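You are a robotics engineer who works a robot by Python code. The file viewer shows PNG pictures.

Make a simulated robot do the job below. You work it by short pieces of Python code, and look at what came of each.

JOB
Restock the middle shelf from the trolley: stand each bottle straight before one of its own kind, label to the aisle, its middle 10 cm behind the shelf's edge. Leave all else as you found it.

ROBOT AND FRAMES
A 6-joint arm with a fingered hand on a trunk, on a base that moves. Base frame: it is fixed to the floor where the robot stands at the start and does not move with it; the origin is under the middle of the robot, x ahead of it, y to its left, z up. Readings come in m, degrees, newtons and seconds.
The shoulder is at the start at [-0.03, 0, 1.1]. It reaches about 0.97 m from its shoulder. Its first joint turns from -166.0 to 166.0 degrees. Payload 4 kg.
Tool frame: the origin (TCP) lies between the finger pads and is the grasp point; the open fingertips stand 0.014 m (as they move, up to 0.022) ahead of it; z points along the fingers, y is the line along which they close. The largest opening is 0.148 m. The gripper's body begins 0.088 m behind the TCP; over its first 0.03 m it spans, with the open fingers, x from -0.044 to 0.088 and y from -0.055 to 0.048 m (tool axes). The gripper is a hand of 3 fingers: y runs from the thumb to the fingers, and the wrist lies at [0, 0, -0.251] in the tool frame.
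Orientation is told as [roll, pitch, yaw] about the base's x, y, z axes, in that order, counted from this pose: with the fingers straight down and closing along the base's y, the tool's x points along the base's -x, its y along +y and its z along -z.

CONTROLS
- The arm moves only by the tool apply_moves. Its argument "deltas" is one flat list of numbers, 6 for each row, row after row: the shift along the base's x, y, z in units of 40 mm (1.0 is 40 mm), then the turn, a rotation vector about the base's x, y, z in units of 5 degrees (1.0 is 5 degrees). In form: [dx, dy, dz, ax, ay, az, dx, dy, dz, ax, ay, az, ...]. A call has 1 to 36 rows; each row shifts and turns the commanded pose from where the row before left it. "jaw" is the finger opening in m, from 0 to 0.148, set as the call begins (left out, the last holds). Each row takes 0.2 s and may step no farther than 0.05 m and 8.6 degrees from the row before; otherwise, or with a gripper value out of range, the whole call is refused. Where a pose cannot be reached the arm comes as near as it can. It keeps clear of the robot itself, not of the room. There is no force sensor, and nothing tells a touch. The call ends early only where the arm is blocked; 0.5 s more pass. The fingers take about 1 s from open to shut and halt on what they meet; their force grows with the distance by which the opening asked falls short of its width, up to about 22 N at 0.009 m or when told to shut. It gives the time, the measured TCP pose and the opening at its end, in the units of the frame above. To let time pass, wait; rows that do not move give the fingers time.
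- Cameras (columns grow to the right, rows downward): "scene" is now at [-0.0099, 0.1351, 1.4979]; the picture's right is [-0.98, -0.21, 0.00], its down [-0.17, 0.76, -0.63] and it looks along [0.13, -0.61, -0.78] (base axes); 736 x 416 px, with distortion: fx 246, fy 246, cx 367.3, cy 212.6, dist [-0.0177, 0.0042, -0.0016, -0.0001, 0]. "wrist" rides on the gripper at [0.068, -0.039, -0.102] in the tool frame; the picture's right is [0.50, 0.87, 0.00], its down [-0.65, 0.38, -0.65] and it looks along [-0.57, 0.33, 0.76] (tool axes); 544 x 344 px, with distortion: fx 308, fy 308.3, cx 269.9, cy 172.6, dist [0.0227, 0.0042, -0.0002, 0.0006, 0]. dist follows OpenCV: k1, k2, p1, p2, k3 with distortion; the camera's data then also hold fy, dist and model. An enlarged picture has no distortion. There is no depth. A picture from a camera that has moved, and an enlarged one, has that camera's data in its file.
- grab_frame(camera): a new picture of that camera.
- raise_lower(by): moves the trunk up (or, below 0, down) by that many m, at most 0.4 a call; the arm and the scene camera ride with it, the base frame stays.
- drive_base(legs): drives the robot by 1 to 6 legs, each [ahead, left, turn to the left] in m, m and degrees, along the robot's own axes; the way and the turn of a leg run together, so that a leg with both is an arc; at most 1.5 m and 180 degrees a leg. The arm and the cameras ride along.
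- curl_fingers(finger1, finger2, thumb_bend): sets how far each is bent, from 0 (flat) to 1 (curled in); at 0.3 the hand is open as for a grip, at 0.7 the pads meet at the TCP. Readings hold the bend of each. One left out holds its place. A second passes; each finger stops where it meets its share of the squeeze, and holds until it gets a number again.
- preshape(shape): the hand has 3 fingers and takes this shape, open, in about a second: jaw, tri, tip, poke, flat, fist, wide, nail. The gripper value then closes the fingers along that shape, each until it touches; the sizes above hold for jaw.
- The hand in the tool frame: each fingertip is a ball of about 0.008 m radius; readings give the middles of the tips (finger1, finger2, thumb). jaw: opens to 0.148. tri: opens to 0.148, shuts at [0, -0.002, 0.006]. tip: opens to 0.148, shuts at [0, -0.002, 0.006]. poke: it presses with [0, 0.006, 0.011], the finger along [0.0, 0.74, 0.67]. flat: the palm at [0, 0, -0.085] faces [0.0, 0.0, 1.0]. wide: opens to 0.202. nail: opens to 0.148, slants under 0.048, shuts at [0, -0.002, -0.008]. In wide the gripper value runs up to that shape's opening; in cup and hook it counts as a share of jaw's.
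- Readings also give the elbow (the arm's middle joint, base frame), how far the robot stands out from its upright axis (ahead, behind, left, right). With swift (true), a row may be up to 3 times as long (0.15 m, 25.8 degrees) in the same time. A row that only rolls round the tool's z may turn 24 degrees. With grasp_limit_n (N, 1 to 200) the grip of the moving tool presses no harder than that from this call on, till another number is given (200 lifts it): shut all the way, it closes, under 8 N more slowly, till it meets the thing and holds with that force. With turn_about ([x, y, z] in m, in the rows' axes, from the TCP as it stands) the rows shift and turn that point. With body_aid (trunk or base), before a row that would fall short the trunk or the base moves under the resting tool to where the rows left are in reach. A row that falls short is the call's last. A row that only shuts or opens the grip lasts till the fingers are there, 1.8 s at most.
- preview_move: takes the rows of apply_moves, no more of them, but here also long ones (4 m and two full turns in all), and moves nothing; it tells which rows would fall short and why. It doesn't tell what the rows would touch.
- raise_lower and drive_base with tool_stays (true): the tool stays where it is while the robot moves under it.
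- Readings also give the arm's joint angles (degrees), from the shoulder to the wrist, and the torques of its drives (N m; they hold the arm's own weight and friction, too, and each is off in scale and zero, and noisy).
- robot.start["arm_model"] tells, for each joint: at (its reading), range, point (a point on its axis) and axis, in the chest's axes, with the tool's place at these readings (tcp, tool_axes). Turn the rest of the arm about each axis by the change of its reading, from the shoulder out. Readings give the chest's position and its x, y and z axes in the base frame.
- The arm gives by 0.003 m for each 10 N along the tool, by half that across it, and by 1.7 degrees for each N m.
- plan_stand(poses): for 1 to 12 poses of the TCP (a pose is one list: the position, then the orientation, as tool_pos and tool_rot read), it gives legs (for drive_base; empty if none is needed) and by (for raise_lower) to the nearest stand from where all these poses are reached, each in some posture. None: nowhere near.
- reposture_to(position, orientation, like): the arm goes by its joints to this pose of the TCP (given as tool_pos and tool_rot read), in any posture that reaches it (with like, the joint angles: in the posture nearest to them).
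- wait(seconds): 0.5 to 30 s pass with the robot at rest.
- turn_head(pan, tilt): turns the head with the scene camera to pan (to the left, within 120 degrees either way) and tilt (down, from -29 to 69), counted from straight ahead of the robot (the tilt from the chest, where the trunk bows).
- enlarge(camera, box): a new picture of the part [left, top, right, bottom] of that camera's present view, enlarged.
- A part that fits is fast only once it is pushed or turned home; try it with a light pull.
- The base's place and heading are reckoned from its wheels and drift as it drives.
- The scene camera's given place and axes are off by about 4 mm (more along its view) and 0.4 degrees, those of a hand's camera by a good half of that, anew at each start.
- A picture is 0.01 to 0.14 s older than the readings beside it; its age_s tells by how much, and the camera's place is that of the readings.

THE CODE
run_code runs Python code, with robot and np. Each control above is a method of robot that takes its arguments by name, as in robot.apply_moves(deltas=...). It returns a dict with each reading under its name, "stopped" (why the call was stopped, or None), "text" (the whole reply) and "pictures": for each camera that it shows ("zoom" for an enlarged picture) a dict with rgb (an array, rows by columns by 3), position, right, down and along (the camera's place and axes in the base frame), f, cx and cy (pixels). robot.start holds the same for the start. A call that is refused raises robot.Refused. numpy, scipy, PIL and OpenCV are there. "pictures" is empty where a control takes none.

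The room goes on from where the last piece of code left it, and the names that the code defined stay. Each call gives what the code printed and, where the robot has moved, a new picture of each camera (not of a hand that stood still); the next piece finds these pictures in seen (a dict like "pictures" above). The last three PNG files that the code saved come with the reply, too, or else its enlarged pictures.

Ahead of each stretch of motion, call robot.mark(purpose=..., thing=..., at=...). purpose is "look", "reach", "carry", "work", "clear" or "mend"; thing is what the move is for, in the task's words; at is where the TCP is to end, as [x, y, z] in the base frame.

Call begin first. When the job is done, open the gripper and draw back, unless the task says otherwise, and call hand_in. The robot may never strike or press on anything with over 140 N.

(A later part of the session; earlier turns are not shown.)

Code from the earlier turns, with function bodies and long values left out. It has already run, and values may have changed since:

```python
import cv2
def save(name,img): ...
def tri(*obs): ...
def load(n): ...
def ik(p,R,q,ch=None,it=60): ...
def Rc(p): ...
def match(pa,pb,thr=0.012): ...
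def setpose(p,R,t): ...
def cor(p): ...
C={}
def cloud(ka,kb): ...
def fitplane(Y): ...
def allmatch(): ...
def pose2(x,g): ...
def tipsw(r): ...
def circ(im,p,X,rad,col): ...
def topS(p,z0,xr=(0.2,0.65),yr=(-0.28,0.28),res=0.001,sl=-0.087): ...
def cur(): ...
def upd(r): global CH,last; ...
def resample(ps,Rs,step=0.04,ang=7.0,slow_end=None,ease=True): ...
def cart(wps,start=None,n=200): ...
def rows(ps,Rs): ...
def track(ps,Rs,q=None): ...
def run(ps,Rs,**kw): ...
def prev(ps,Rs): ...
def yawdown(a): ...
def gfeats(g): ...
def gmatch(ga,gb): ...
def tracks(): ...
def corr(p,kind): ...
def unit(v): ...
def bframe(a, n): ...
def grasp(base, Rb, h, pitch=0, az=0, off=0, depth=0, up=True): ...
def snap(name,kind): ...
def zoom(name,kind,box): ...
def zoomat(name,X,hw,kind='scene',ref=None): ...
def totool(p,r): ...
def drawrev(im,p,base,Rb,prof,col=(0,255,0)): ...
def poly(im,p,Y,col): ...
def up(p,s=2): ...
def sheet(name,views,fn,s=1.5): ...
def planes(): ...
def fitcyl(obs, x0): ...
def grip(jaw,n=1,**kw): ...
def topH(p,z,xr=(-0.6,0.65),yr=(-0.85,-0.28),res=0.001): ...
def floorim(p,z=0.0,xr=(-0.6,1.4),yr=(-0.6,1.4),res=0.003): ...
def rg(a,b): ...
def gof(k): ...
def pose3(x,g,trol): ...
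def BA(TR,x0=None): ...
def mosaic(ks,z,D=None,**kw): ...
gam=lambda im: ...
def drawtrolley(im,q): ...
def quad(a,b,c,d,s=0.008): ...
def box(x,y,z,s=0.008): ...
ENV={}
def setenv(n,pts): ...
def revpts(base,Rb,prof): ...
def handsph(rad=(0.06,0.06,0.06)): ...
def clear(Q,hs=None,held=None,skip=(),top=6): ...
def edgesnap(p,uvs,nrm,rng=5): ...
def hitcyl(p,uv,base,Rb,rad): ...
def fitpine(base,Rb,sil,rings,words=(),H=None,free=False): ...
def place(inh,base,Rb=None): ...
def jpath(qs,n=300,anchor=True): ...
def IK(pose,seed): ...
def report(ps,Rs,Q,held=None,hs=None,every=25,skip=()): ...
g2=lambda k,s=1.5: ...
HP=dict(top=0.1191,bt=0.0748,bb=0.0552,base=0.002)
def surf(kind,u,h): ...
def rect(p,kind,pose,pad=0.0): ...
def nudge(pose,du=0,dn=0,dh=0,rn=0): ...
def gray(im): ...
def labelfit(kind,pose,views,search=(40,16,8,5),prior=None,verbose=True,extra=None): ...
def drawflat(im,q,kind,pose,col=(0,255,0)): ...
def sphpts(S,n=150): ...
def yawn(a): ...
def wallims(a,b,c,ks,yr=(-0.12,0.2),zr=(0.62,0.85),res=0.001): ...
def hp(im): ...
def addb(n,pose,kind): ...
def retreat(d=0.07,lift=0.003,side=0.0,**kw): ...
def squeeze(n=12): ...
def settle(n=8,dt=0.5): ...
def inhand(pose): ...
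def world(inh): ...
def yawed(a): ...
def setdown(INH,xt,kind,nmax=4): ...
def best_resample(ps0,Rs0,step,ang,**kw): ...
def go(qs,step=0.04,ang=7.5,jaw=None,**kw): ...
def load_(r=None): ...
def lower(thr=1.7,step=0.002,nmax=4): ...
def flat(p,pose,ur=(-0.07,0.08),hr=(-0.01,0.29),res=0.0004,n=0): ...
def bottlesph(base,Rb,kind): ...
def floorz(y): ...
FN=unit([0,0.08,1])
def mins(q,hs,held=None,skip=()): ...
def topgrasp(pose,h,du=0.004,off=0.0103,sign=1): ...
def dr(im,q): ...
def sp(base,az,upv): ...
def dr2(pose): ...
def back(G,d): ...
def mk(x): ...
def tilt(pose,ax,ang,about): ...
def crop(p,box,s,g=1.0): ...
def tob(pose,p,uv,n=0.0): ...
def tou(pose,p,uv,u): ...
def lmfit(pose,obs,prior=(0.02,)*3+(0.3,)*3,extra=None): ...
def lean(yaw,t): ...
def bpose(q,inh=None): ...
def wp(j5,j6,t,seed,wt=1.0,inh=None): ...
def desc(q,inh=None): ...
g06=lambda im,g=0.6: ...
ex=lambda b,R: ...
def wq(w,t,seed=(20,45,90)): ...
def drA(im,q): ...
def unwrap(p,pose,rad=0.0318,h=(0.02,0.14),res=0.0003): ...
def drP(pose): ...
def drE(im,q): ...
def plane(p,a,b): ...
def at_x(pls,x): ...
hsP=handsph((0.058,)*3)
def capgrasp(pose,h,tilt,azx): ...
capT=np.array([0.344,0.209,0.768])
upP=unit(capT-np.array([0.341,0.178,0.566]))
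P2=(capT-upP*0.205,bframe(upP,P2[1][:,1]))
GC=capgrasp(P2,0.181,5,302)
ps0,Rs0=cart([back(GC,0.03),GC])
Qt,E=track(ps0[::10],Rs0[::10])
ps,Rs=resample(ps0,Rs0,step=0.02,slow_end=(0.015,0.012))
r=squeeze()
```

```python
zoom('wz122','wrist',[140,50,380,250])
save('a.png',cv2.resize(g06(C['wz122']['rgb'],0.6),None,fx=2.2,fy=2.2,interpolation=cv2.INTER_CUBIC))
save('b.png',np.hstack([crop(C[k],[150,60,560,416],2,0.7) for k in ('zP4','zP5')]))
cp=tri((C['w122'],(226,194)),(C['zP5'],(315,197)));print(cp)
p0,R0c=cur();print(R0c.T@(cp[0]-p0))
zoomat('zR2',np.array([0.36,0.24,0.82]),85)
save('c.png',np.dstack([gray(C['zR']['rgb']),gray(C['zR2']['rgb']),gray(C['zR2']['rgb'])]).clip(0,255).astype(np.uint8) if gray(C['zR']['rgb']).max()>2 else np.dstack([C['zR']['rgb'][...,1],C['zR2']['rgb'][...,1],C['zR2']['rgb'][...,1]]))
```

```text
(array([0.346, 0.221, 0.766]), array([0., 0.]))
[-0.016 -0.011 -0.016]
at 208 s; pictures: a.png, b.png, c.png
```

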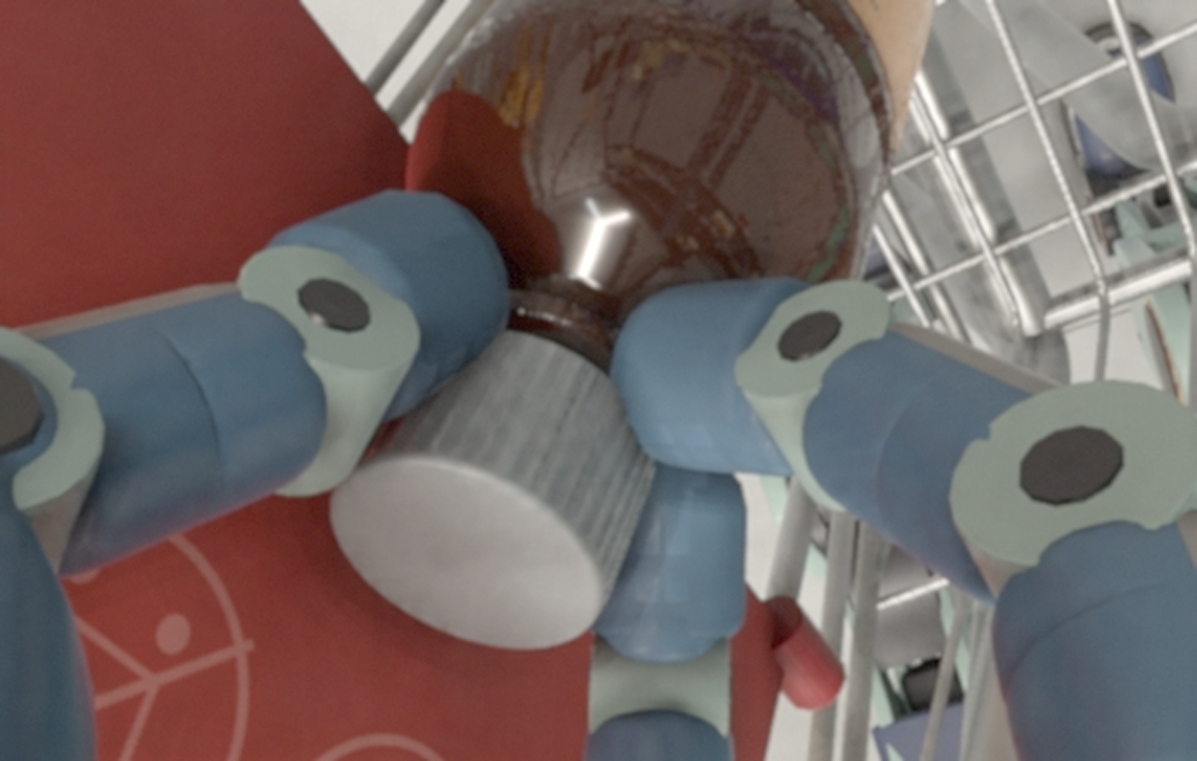

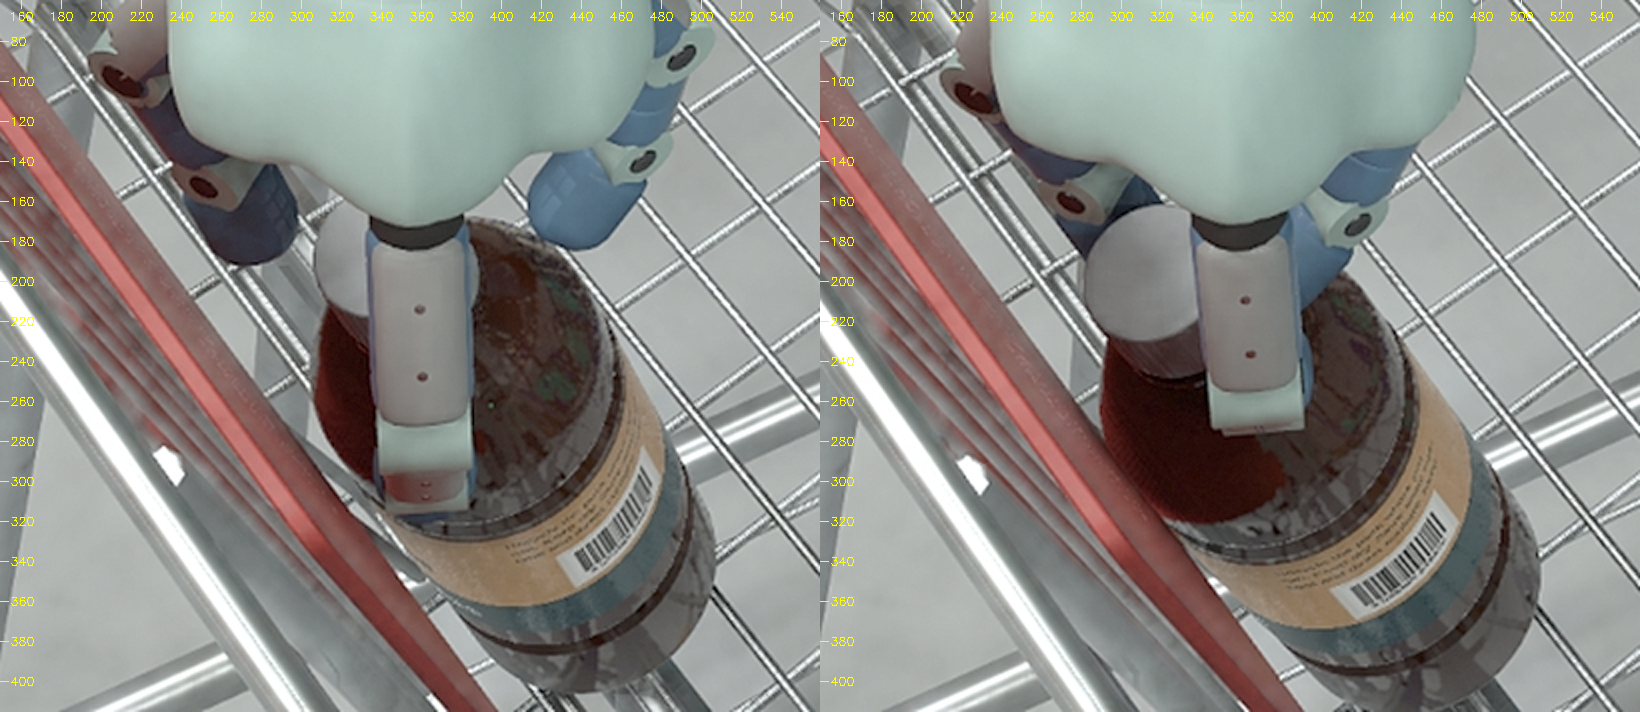

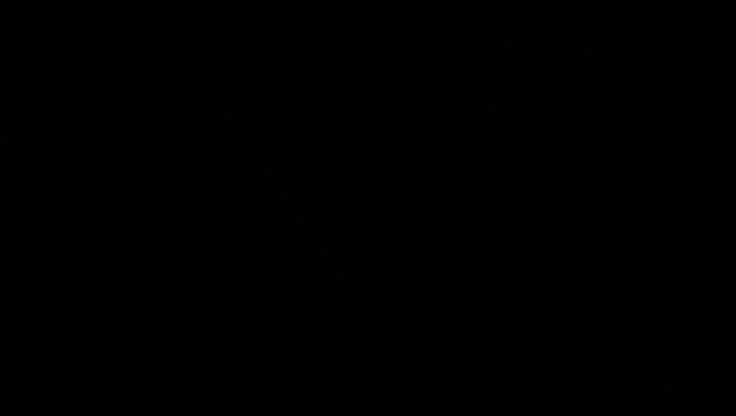

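```python
robot.mark(purpose="mend",thing="pine floor cleaner bottle",at=[float(v) for v in GC[0]])
r=grip(0.058);print(r['clock'],r['fingertips'],r['bend'],r['joint torques']);r=settle(3)
snap('w123','wrist');zoomat('zP6',np.array([0.342,0.2,0.74]),45)
sheet('a.png',[C['w123'],C['zP6']],drP(P2),s=1.5)
zoom('wz123','wrist',[140,50,380,250])
save('b.png',np.hstack([crop(C[k],[150,60,560,416],2,0.7) for k in ('zP4','zP6')]))
save('c.png',cv2.resize(g06(C['wz123']['rgb'],0.6),None,fx=2,fy=2,interpolation=cv2.INTER_CUBIC))
```

```text
208.9 [[0.0316, 0.0184, 0.0062], [-0.0317, 0.0189, 0.0065], [0.0001, -0.037, 0.0057]] [0.54, 0.54, 0.54] [0.98, -19.25, -0.9, -2.59, -0.01, -0.09, -0.07]
209.4 [[0.0316, 0.0184, 0.0062], [-0.0317, 0.0189, 0.0065], [0.0001, -0.037, 0.0057]] [0.54, 0.54, 0.54] 0.0584
at 209 s; pictures: scene, wrist, a.png, b.png, c.png
```

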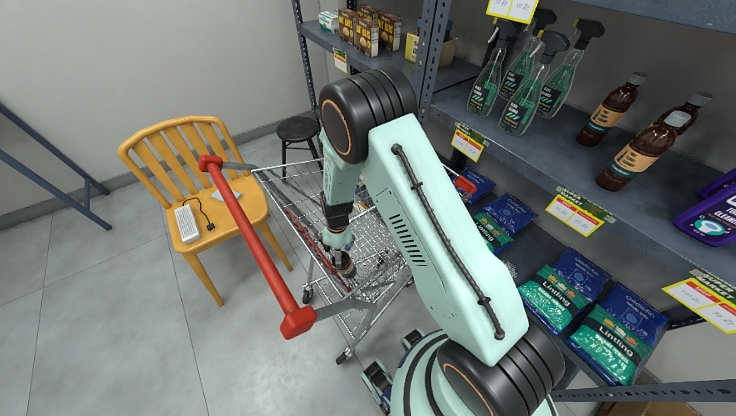

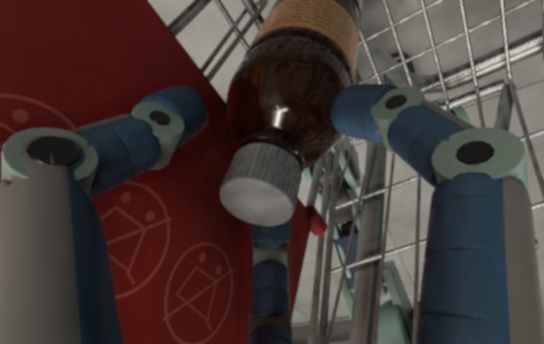

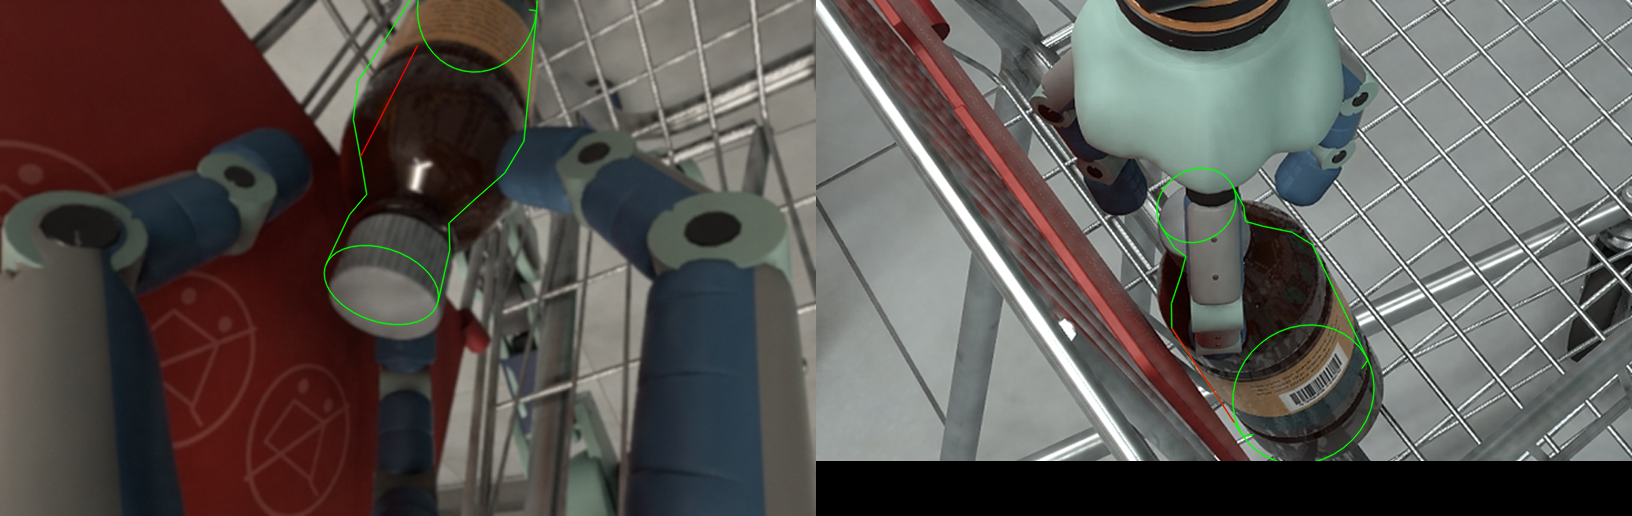

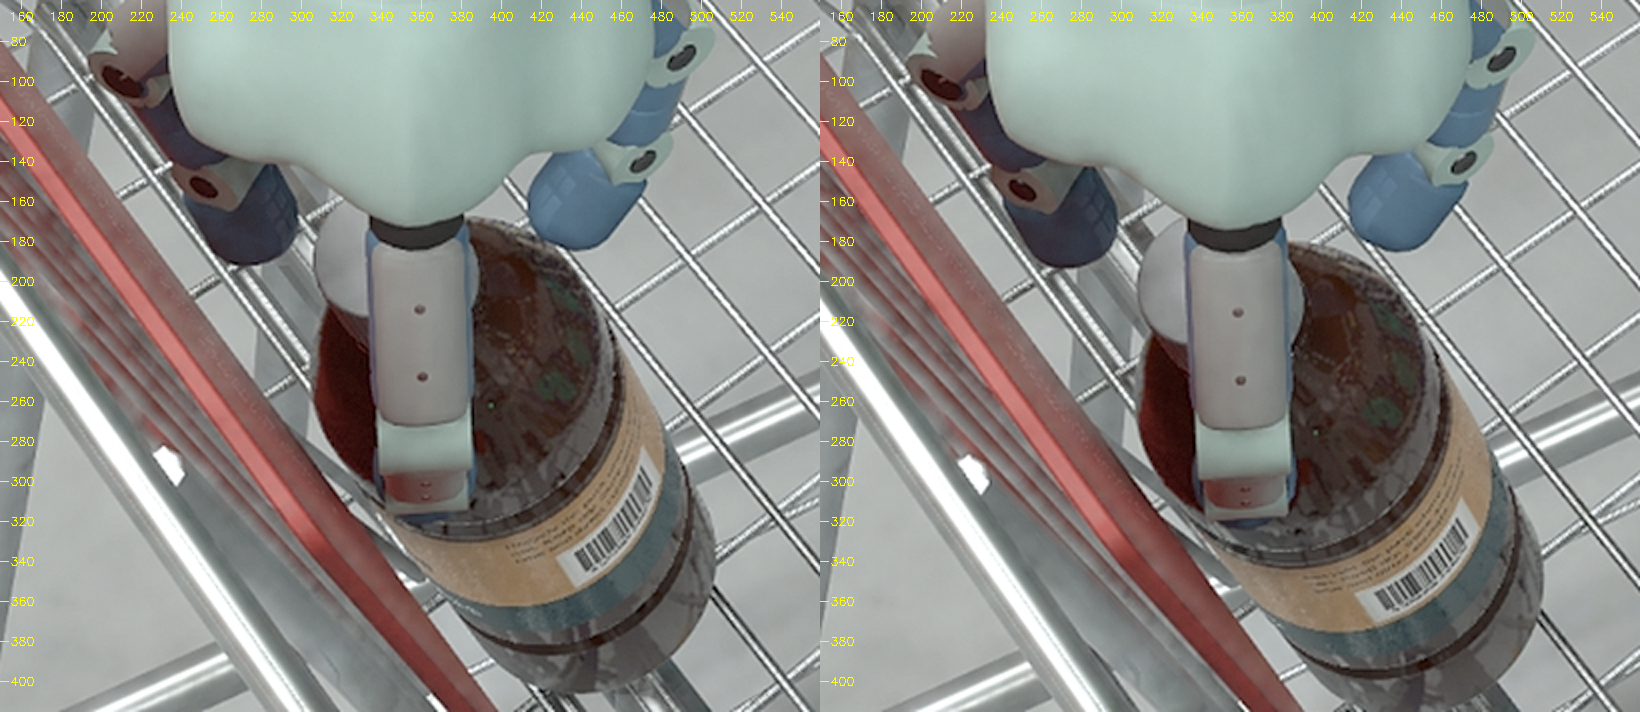

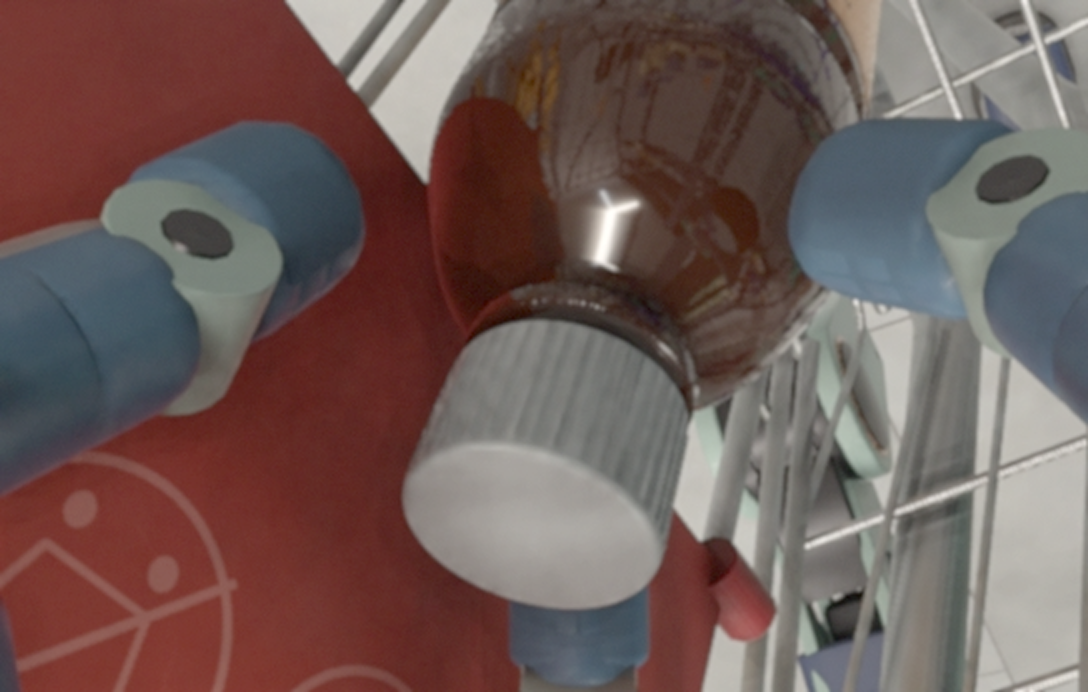

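```python
cp=tri((C['wz123'],(534/2,525/2)),(C['zP6'],(346,204)));print(cp)
capT=cp[0];upP=unit(capT-np.array([0.336,0.177,0.566]))
P2=(capT-upP*0.205,bframe(upP,np.array([np.cos(np.radians(76)),np.sin(np.radians(76)),0])));addb('pineS',P2,'pine')
GC=capgrasp(P2,0.181,5,302);p0,R0c=cur();print(GC[0]-p0,R0c.T@(GC[0]-p0))
sheet('a.png',[C['w123'],C['zP6']],drP(P2),s=1.5)
```

```text
(array([0.336, 0.212, 0.766]), array([0., 0.]))
[-0.007  0.003 -0.   ] [-0.006  0.005  0.001]
at 209 s; pictures: a.png
```

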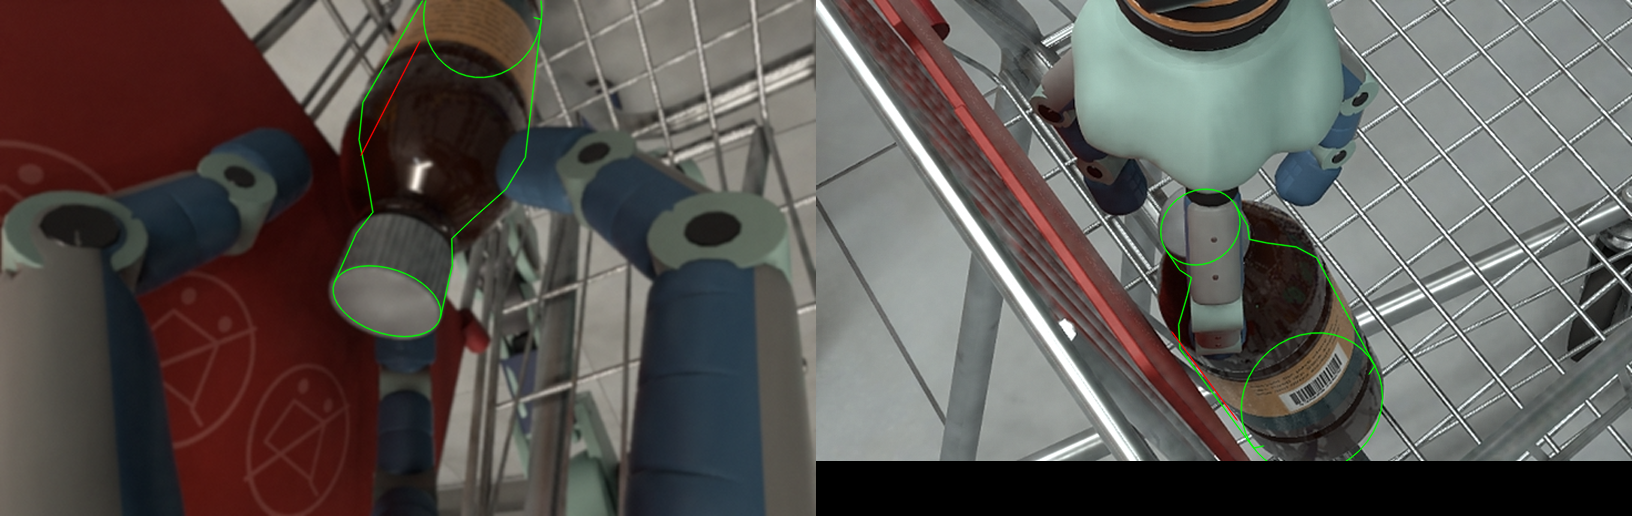

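```python
tgt=GC[0]+[0.0005,-0.0018,0.001]
robot.mark(purpose="reach",thing="pine floor cleaner bottle",at=[float(v) for v in tgt])
ps,Rs=resample(*cart([(tgt,GC[1])]),step=0.02)
r=run(ps,Rs)
r=upd(robot.curl_fingers(finger1=0.652,finger2=0.652,thumb_bend=0.652));print(r['clock'],r['fingertips'],r['bend'],r['joint torques'])
r=settle(4);print(r['joint torques'])
snap('w124','wrist');zoomat('zP7',np.array([0.342,0.2,0.74]),45)
sheet('a.png',[C['w124'],C['zP7']],drP(P2),s=1.5)
zoom('wz124','wrist',[140,50,380,250])
save('c.png',cv2.resize(g06(C['wz124']['rgb'],0.6),None,fx=2,fy=2,interpolation=cv2.INTER_CUBIC))
```

```text
err [1.147 0.573 2.66 ] [-0.274  0.372 -0.063]
211.4 [[0.0197, 0.0111, 0.008], [-0.0202, 0.0125, 0.0081], [0.0002, -0.0182, 0.0072]] [0.61, 0.61, 0.66] [0.58, -17.32, -0.87, -1.33, 0.01, 0.1, 0.08]
211.9 [[0.0191, 0.011, 0.0088], [-0.02, 0.0128, 0.0087], [0.0004, -0.0191, 0.0059]] [0.62, 0.61, 0.63] 0.0204
212.4 [[0.0191, 0.011, 0.0088], [-0.02, 0.0128, 0.0087], [0.0004, -0.0191, 0.0059]] [0.62, 0.61, 0.63] 0.0204
[0.42, -16.49, -0.76, -1.57, 0.16, 0.09, 0.02]
at 212 s; pictures: scene, wrist, a.png, c.png
```

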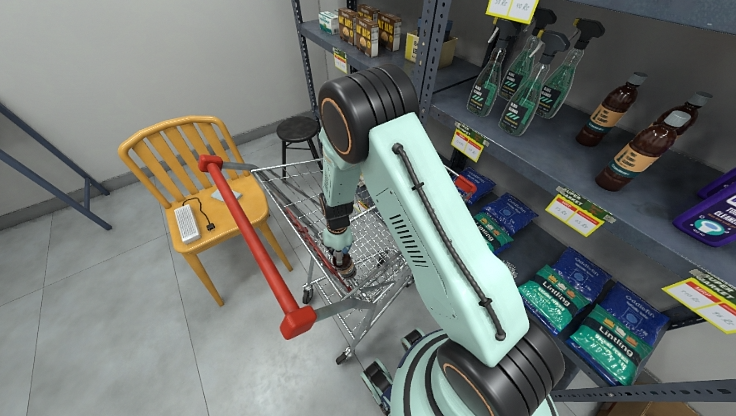

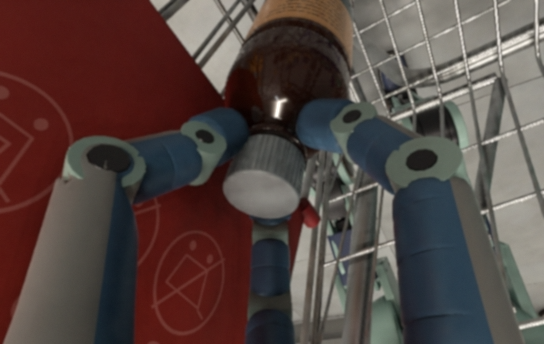

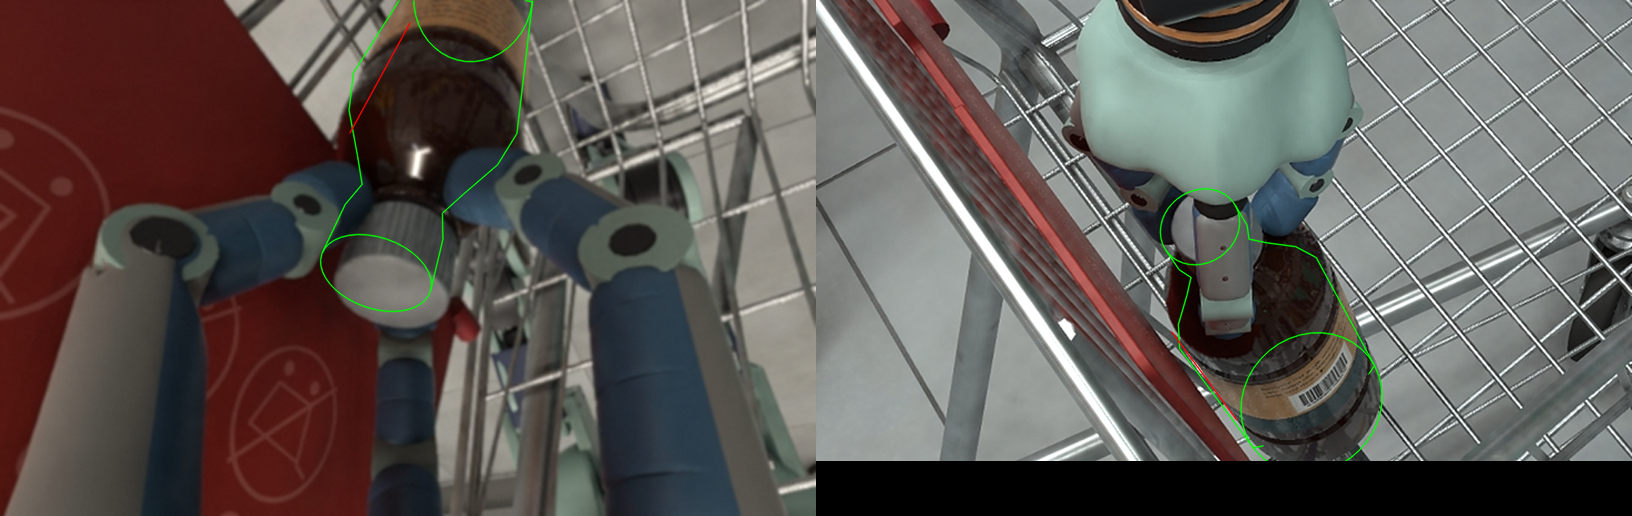

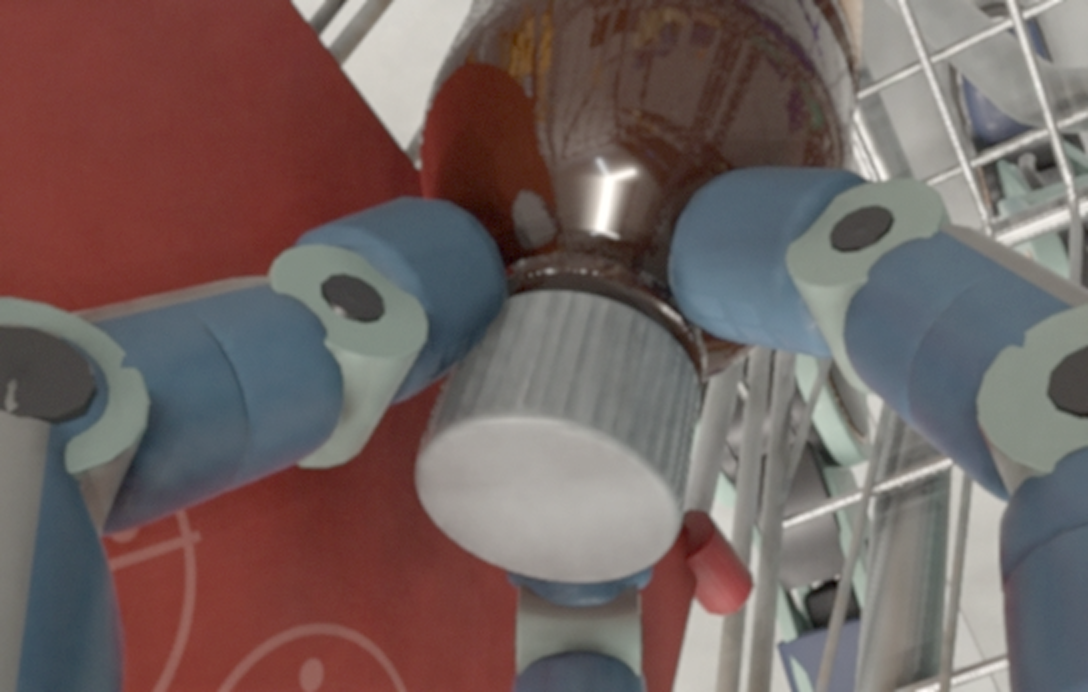

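```python
p0,R0c=cur()
Rv=capgrasp(P2,0.181,0,302)[1];Rh=capgrasp(P2,0.181,3,302)[1]
robot.mark(purpose="carry",thing="pine floor cleaner bottle",at=[0.485,0.10,0.752])
ps,Rs=resample(*cart([(p0+[0.001,-0.02,0.007],Rh),(p0+[0.008,-0.05,0.035],Rv)]),step=0.013)
r=run(ps,Rs);print(r['clock'],r['fingertips'],r['bend'],r['joint torques'])
r=settle(3);print(r['joint torques'])
snap('w125','wrist');zoomat('zP8',np.array([0.35,0.15,0.72]),45)
save('a.png',cv2.resize(g06(C['zP8']['rgb'],0.8),None,fx=2,fy=2,interpolation=cv2.INTER_CUBIC))
save('c.png',cv2.resize(g06(C['w125']['rgb'],0.6),None,fx=2.5,fy=2.5,interpolation=cv2.INTER_CUBIC))
```

```text
err [ 1.1  1.8 -0.2] [0.53  0.096 0.199]
214.0 [[0.0169, 0.009, 0.0087], [-0.0188, 0.0103, 0.0088], [-0.0001, -0.0207, 0.007]] [0.63, 0.62, 0.64] [0.73, -20.56, -0.89, -4.0, -0.14, -0.08, 0.02]
214.6 [[0.0168, 0.0106, 0.0079], [-0.0191, 0.012, 0.0097], [-0.0005, -0.0177, 0.0056]] [0.62, 0.61, 0.65] 0.0181
215.2 [[0.0176, 0.0103, 0.0076], [-0.0181, 0.0125, 0.0089], [-0.0006, -0.0197, 0.0042]] [0.63, 0.62, 0.63] 0.0187
215.8 [[0.0176, 0.0103, 0.0076], [-0.0181, 0.0125, 0.0089], [-0.0005, -0.0189, 0.0047]] [0.63, 0.62, 0.63] 0.0185
[1.28, -20.93, -0.78, -3.5, -0.05, -0.14, 0.0]
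at 216 s; pictures: scene, wrist, a.png, c.png
```

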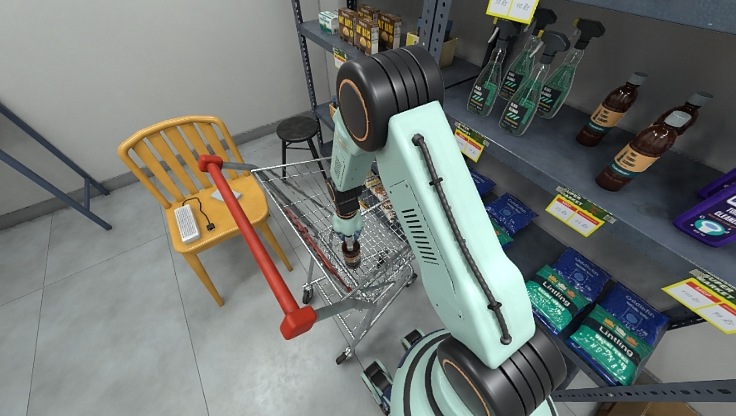

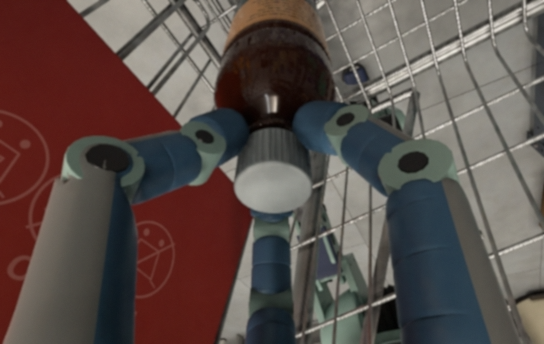

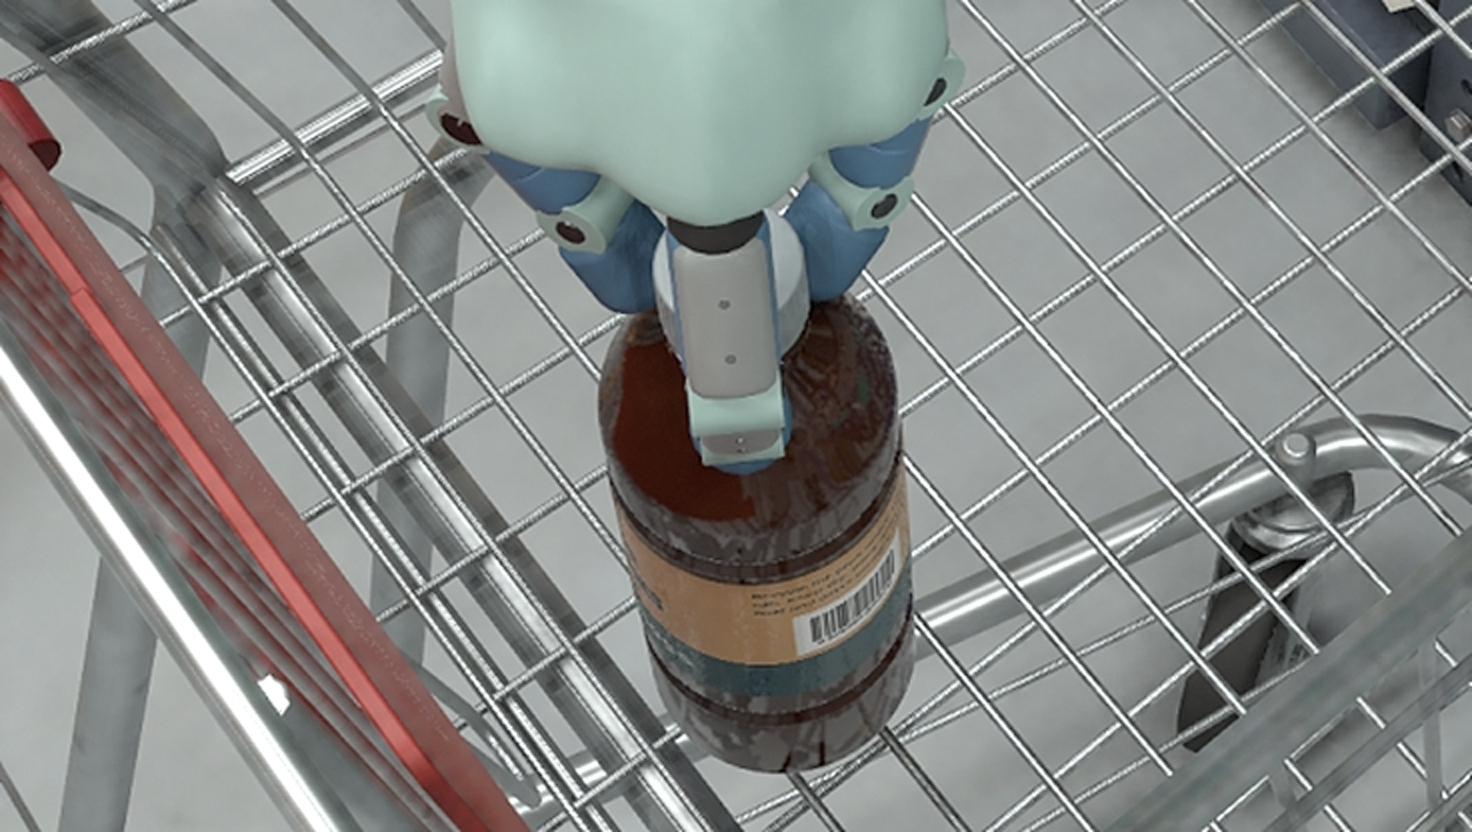

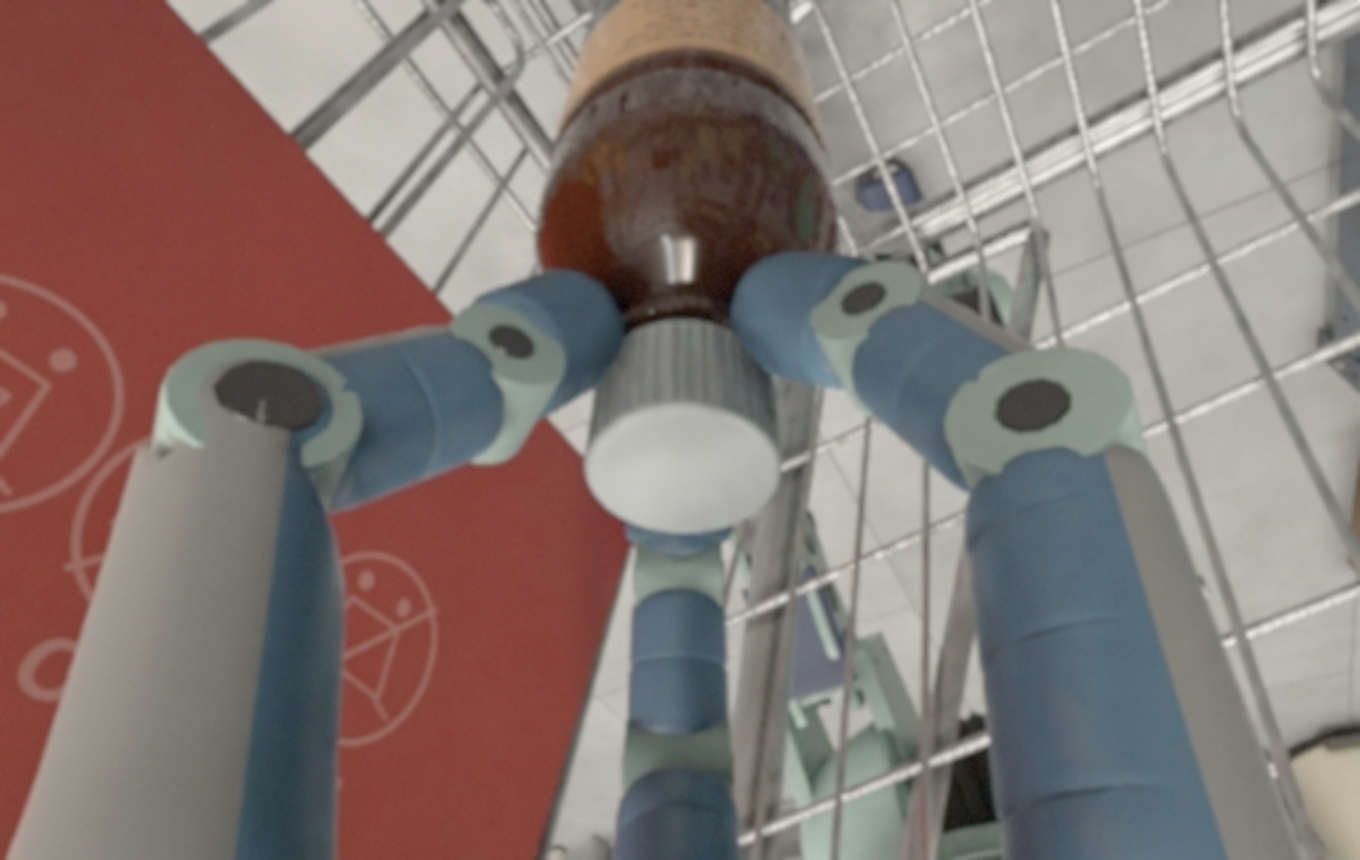

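```python
p0,R0c=cur();zq=C['zP8'];h2=lambda u,v:(u/2-0.25,v/2-0.25)
guess=(p0+R0c[:,2]*(0.205-0.018),bframe(-R0c[:,2],np.array([0,1.,0])))
sil=[(zq,h2(*a)) for a in [(612,490),(640,620),(655,685),(904,460),(912,600),(914,650)]]+[(C['w125'],(a[0]/2.5-0.3,a[1]/2.5-0.3)) for a in [(566,110),(596,15),(819,125),(790,15)]]
rings=[('top',zq,h2(*a)) for a in [(640,540),(700,574),(760,583),(850,553),(895,490)]]+[('bt',zq,h2(*a)) for a in [(680,648),(760,665),(850,632)]]+[('bb',zq,h2(*a)) for a in [(690,682),(770,697),(860,660)]]+[('top',C['w125'],(a[0]/2.5-0.3,a[1]/2.5-0.3)) for a in [(690,51),(610,72),(775,78)]]
P3=fitpine(*guess,sil,rings,H=HP);print(P3,guess[0])
P3=(P3[0],bframe(P3[1][:,2],np.array([1.,0,0])))
print('cap',P3[0]+P3[1][:,2]*0.205, inhand(P3))
sheet('a.png',[C['w125'],zq],drP(P3),s=1.5)
save('b.png',np.vstack([unwrap(zq,P3),unwrap(C['w125'],P3)]))
```

```text
rms 0.8088605649273513 rad 0.03209429128308477 {'top': np.float64(0.11905773714946838), 'bt': np.float64(0.07478853405290492), 'bb': np.float64(0.05525327600181509), 'base': np.float64(0.002)}
(array([0.351, 0.147, 0.596]), array([[ 0.996,  0.074, -0.048],
       [-0.072,  0.997,  0.041],
       [ 0.051, -0.037,  0.998]])) [0.346 0.157 0.599]
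cap [0.341 0.155 0.801] (array([0.012, 0.001, 0.189]), array([[ 0.845,  0.53 , -0.069],
       [ 0.532, -0.846,  0.016],
       [-0.05 , -0.05 , -0.998]]))
at 216 s; pictures: a.png, b.png
```

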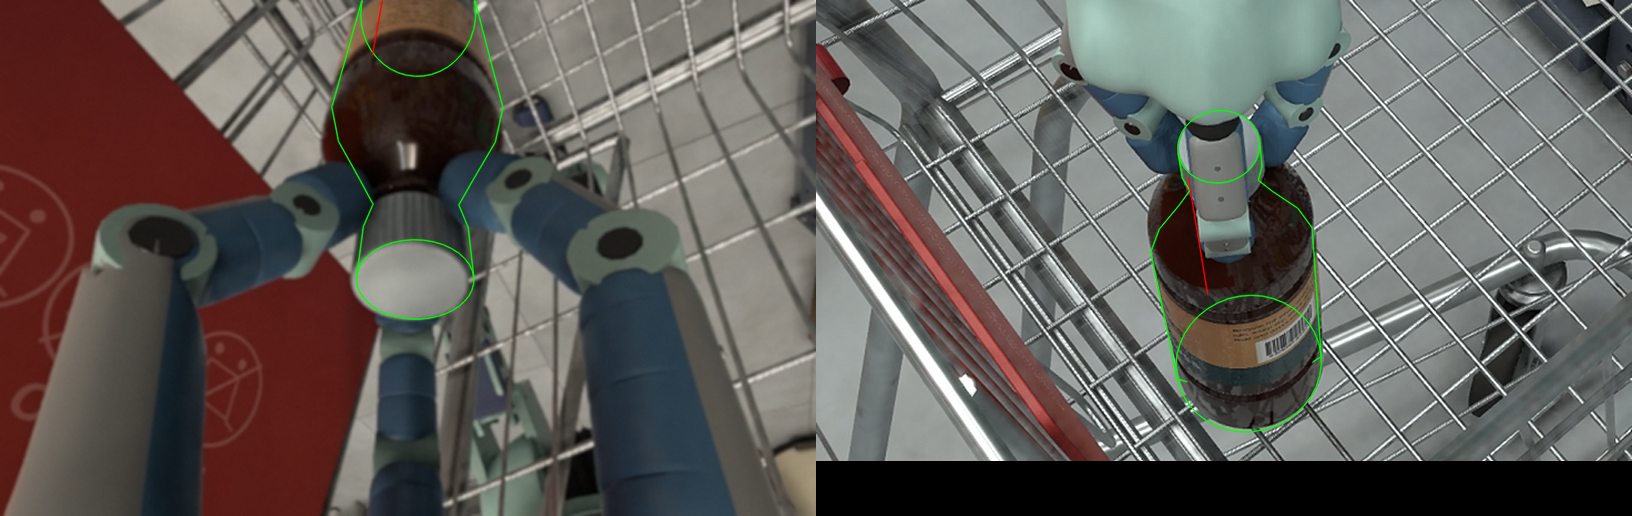

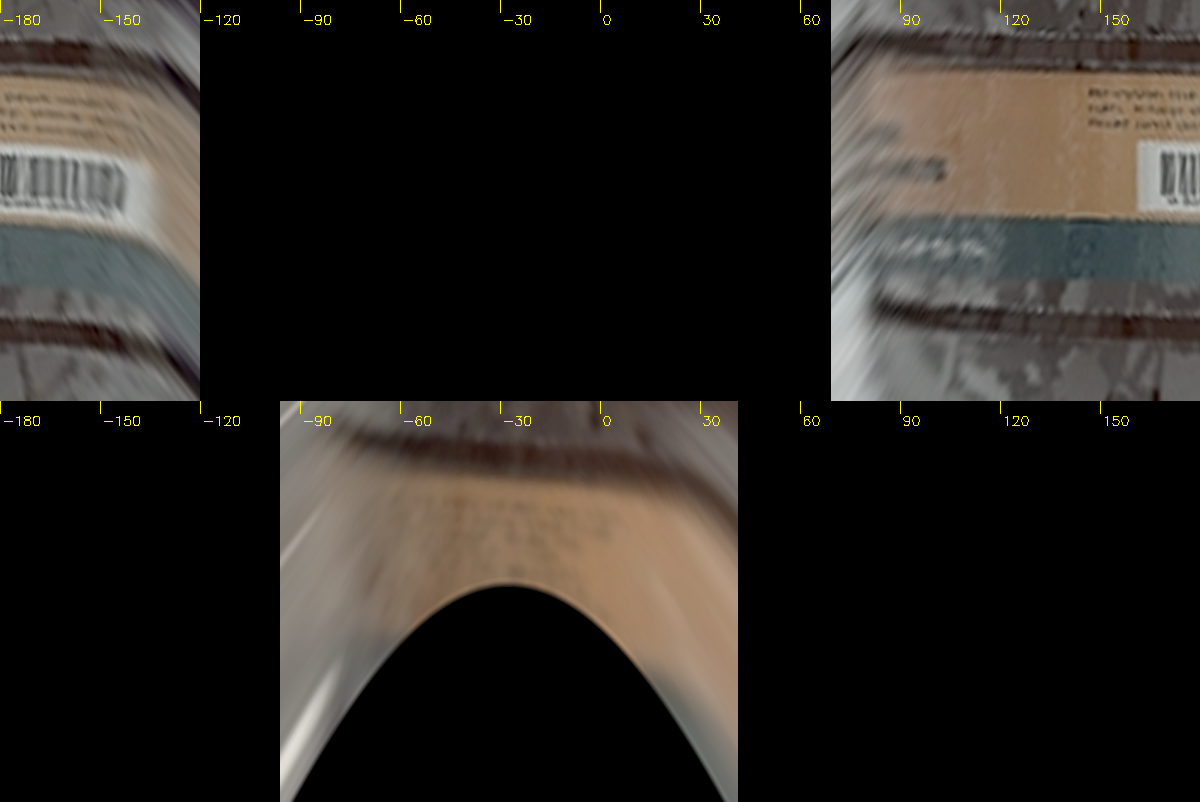

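```python
azv=lambda a:np.array([np.cos(np.radians(a)),np.sin(np.radians(a)),0])
P3=(P3[0],bframe(P3[1][:,2],azv(75)));INH=inhand(P3)
if 'pineS' in ENV: del ENV['pineS']
res=[]
for x in (0.45,0.465,0.48,0.495):
  for y in (0.08,0.10,0.12):
    for az in (230,236,242):
      for pitch in (8,11,14):
        B=(np.array([x,y,floorz(y)]),bframe(FN,azv(az)))
        G=grasp(*B,0.086,pitch,0,0.0165,0.0105)
        q,e=ik(G[0],G[1],[27,85,0,65,-82,-72,110],it=60)
        Pq=back(grasp(*B,0.086,pitch+8,0,0.0165,0.0105),0.055);q2,e2=ik(Pq[0],Pq[1],q,it=60)
        if max(e,e2)>1e-3: continue
        a=mins(q,hsP,skip=('floor',));b=mins(q2,hsP,skip=('floor',))
        m={k:min(a[k],b[k]) for k in a};k=min(m,key=m.get)
        res.append((pitch,-m[k],x,y,az,k,q.round(0)))
for pitch in (8,11,14):
    for t_ in sorted([r_ for r_ in res if r_[0]==pitch],key=lambda r_:r_[1])[:6]: print(t_[0],'%.0f'%(-t_[1]*1e3),*t_[2:])
```

```text
8 24 0.48 0.12 230 ('upper', 'near') [ 26.  88.   0.  65. -78. -78. 106.]
8 21 0.48 0.1 230 ('upper', 'near') [ 28.  89.   0.  63. -80. -78. 108.]
8 19 0.465 0.12 236 ('upper', 'near') [ 27.  89.   0.  62. -85. -80. 109.]
8 18 0.45 0.12 236 ('fore', 'near') [ 28.  88.   0.  66. -86. -80. 106.]
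8 17 0.495 0.12 230 ('upper', 'near') [ 25.  89.   0.  61. -78. -77. 109.]
8 16 0.45 0.1 236 ('fore', 'near') [ 29.  89.   0.  63. -88. -81. 108.]
11 33 0.465 0.12 236 ('upper', 'near') [ 27.  87.   0.  65. -86. -77. 109.]
11 31 0.495 0.12 230 ('upper', 'near') [ 25.  87.   0.  64. -79. -74. 109.]
11 31 0.48 0.12 230 ('fore', 'near') [ 26.  86.   0.  68. -79. -75. 106.]
11 29 0.465 0.1 236 ('upper', 'near') [ 29.  88.   0.  62. -88. -78. 111.]
11 29 0.48 0.1 230 ('fore', 'near') [ 28.  87.   0.  65. -81. -76. 108.]
11 27 0.45 0.12 242 ('upper', 'near') [ 27.  88.   0.  61. -93. -79. 111.]
14 44 0.465 0.12 236 ('fore', 'near') [ 26.  85.   0.  67. -87. -74. 108.]
14 42 0.45 0.12 242 ('upper', 'near') [ 27.  86.   0.  64. -94. -76. 111.]
14 40 0.48 0.12 236 ('upper', 'near') [ 26.  86.   0.  64. -87. -74. 111.]
14 39 0.465 0.1 236 ('fore', 'near') [ 28.  86.   0.  65. -89. -75. 110.]
14 37 0.45 0.1 242 ('upper', 'near') [ 29.  87.   0.  61. -96. -77. 113.]
14 37 0.48 0.12 230 ('fore', 'near') [ 25.  84.   0.  70. -79. -72. 106.]
at 216 s; pictures: none, as the robot has not moved
```

```python
BP=(np.array([0.47,0.10,floorz(0.10)]),bframe(FN,azv(220)))
held=bottlesph(*INH,'pine')
V=np.array([0,0,1.])
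wps=[place(INH,(0.385,0.125,0.603),bframe(P3[1][:,2]*0.5+V*0.5,azv(115))),place(INH,(0.43,0.105,0.603),bframe(V,azv(165))),place(INH,(0.465,0.10,0.595),bframe(unit(FN+V),azv(210))),place(INH,BP[0]+FN*0.004,BP[1])]
ps0,Rs0=cart(wps);Qt,E=track(ps0[::5],Rs0[::5]);print(Qt[::8].round(0),Qt[-1].round(0));clear(Qt,handsph((0.022,)*3),held)
ps,Rs=resample(ps0,Rs0,step=0.02,ang=8,slow_end=(0.008,0.008));t=prev(ps,Rs);print(len(ps),t)
if t.startswith('every'):
    robot.mark(purpose="carry",thing="pine floor cleaner bottle",at=[float(v) for v in place(INH,*BP)[0]])
    r=run(ps,Rs);print(r['clock'],r['joint angles'],r['joint torques'],r['bend'])
    snap('w126','wrist');zoomat('zP9',np.array([0.47,0.1,0.70]),40)
    P4=world(INH);sheet('a.png',[C['w126'],C['zP9']],drP(P4),s=1.5)
```

```text
[[  4.  36.   0. 112.   3.  23. 141.]
 [  5.  38.   0. 105.   1.  30. 113.]
 [  6.  41.   0.  98.  -1.  35.  85.]
 [  7.  44.   0.  91.  -3.  39.  57.]
 [  5.  46.   0.  87.  -7.  40.  30.]] [  3.  49.   0.  85. -12.  37.  12.]
clear: bottle-floor 13@39, hand-flap 42@39, bottle-rear 49@0, bottle-flap 50@0, hand-rear 55@39, fing-flap 58@7
22 every row is in reach
fingertips at the last pose, as now bent (base frame): [[0.476, 0.133, 0.753], [0.477, 0.097, 0.758], [0.448, 0.117, 0.758]]
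err [-0.278  0.77  -1.293] [ 0.207 -0.073 -0.076]
220.4 [3.0, 49.3, 0.0, 85.0, -13.3, 36.4, 10.7] [1.45, -25.82, -1.12, -5.27, -0.2, -0.15, -0.08] [0.63, 0.62, 0.63]
at 221 s; pictures: scene, wrist, a.png
```

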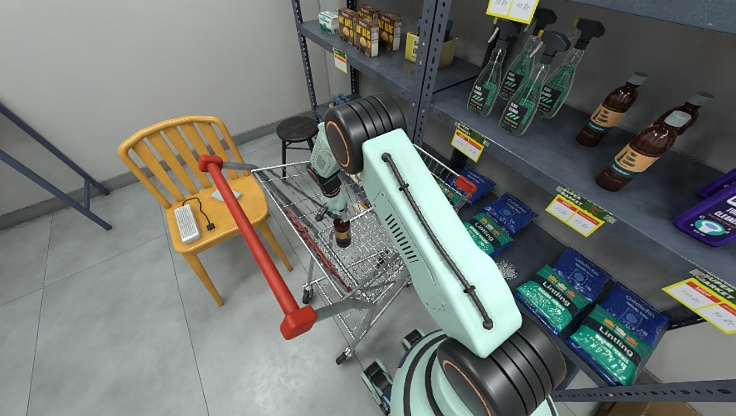

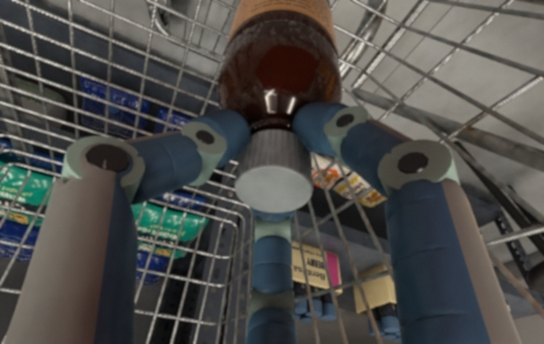

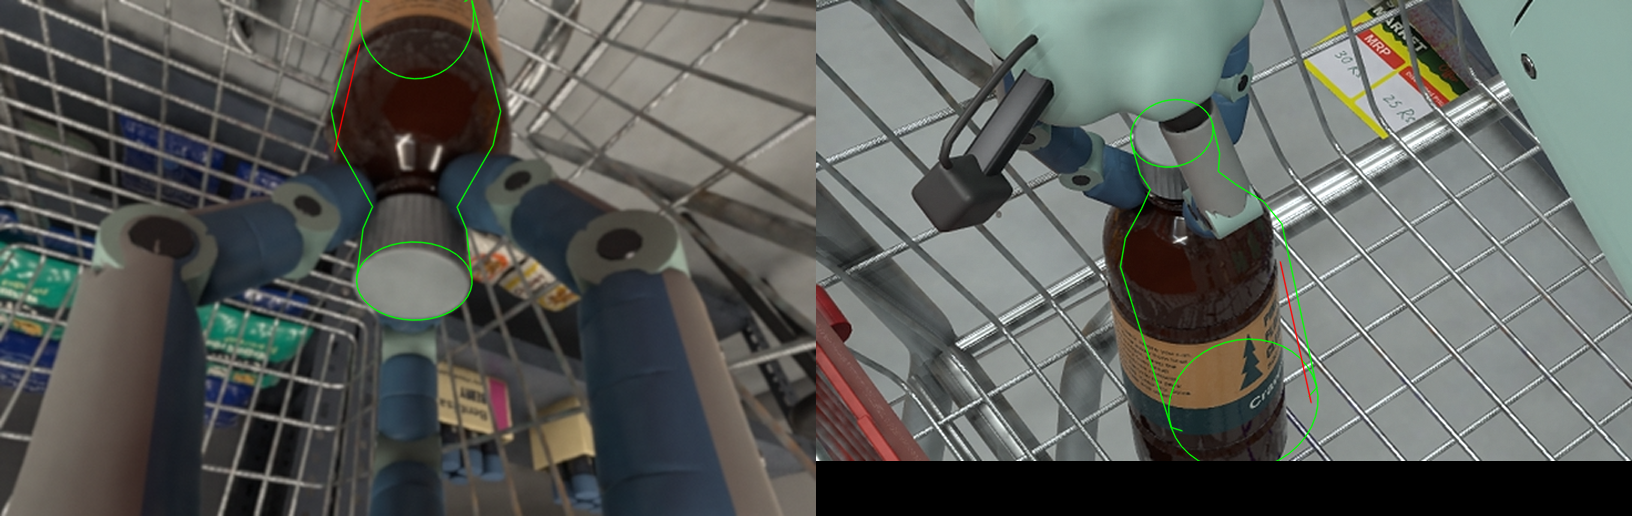

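```python
zoomat('zP10',np.array([0.465,0.11,0.665]),30)
save('a.png',cv2.resize(g06(C['zP10']['rgb'],0.7),None,fx=2,fy=2,interpolation=cv2.INTER_CUBIC))
save('c.png',cv2.resize(g06(C['w126']['rgb'],0.6),None,fx=2.5,fy=2.5,interpolation=cv2.INTER_CUBIC))
```

```text
at 221 s; pictures: a.png, c.png
```

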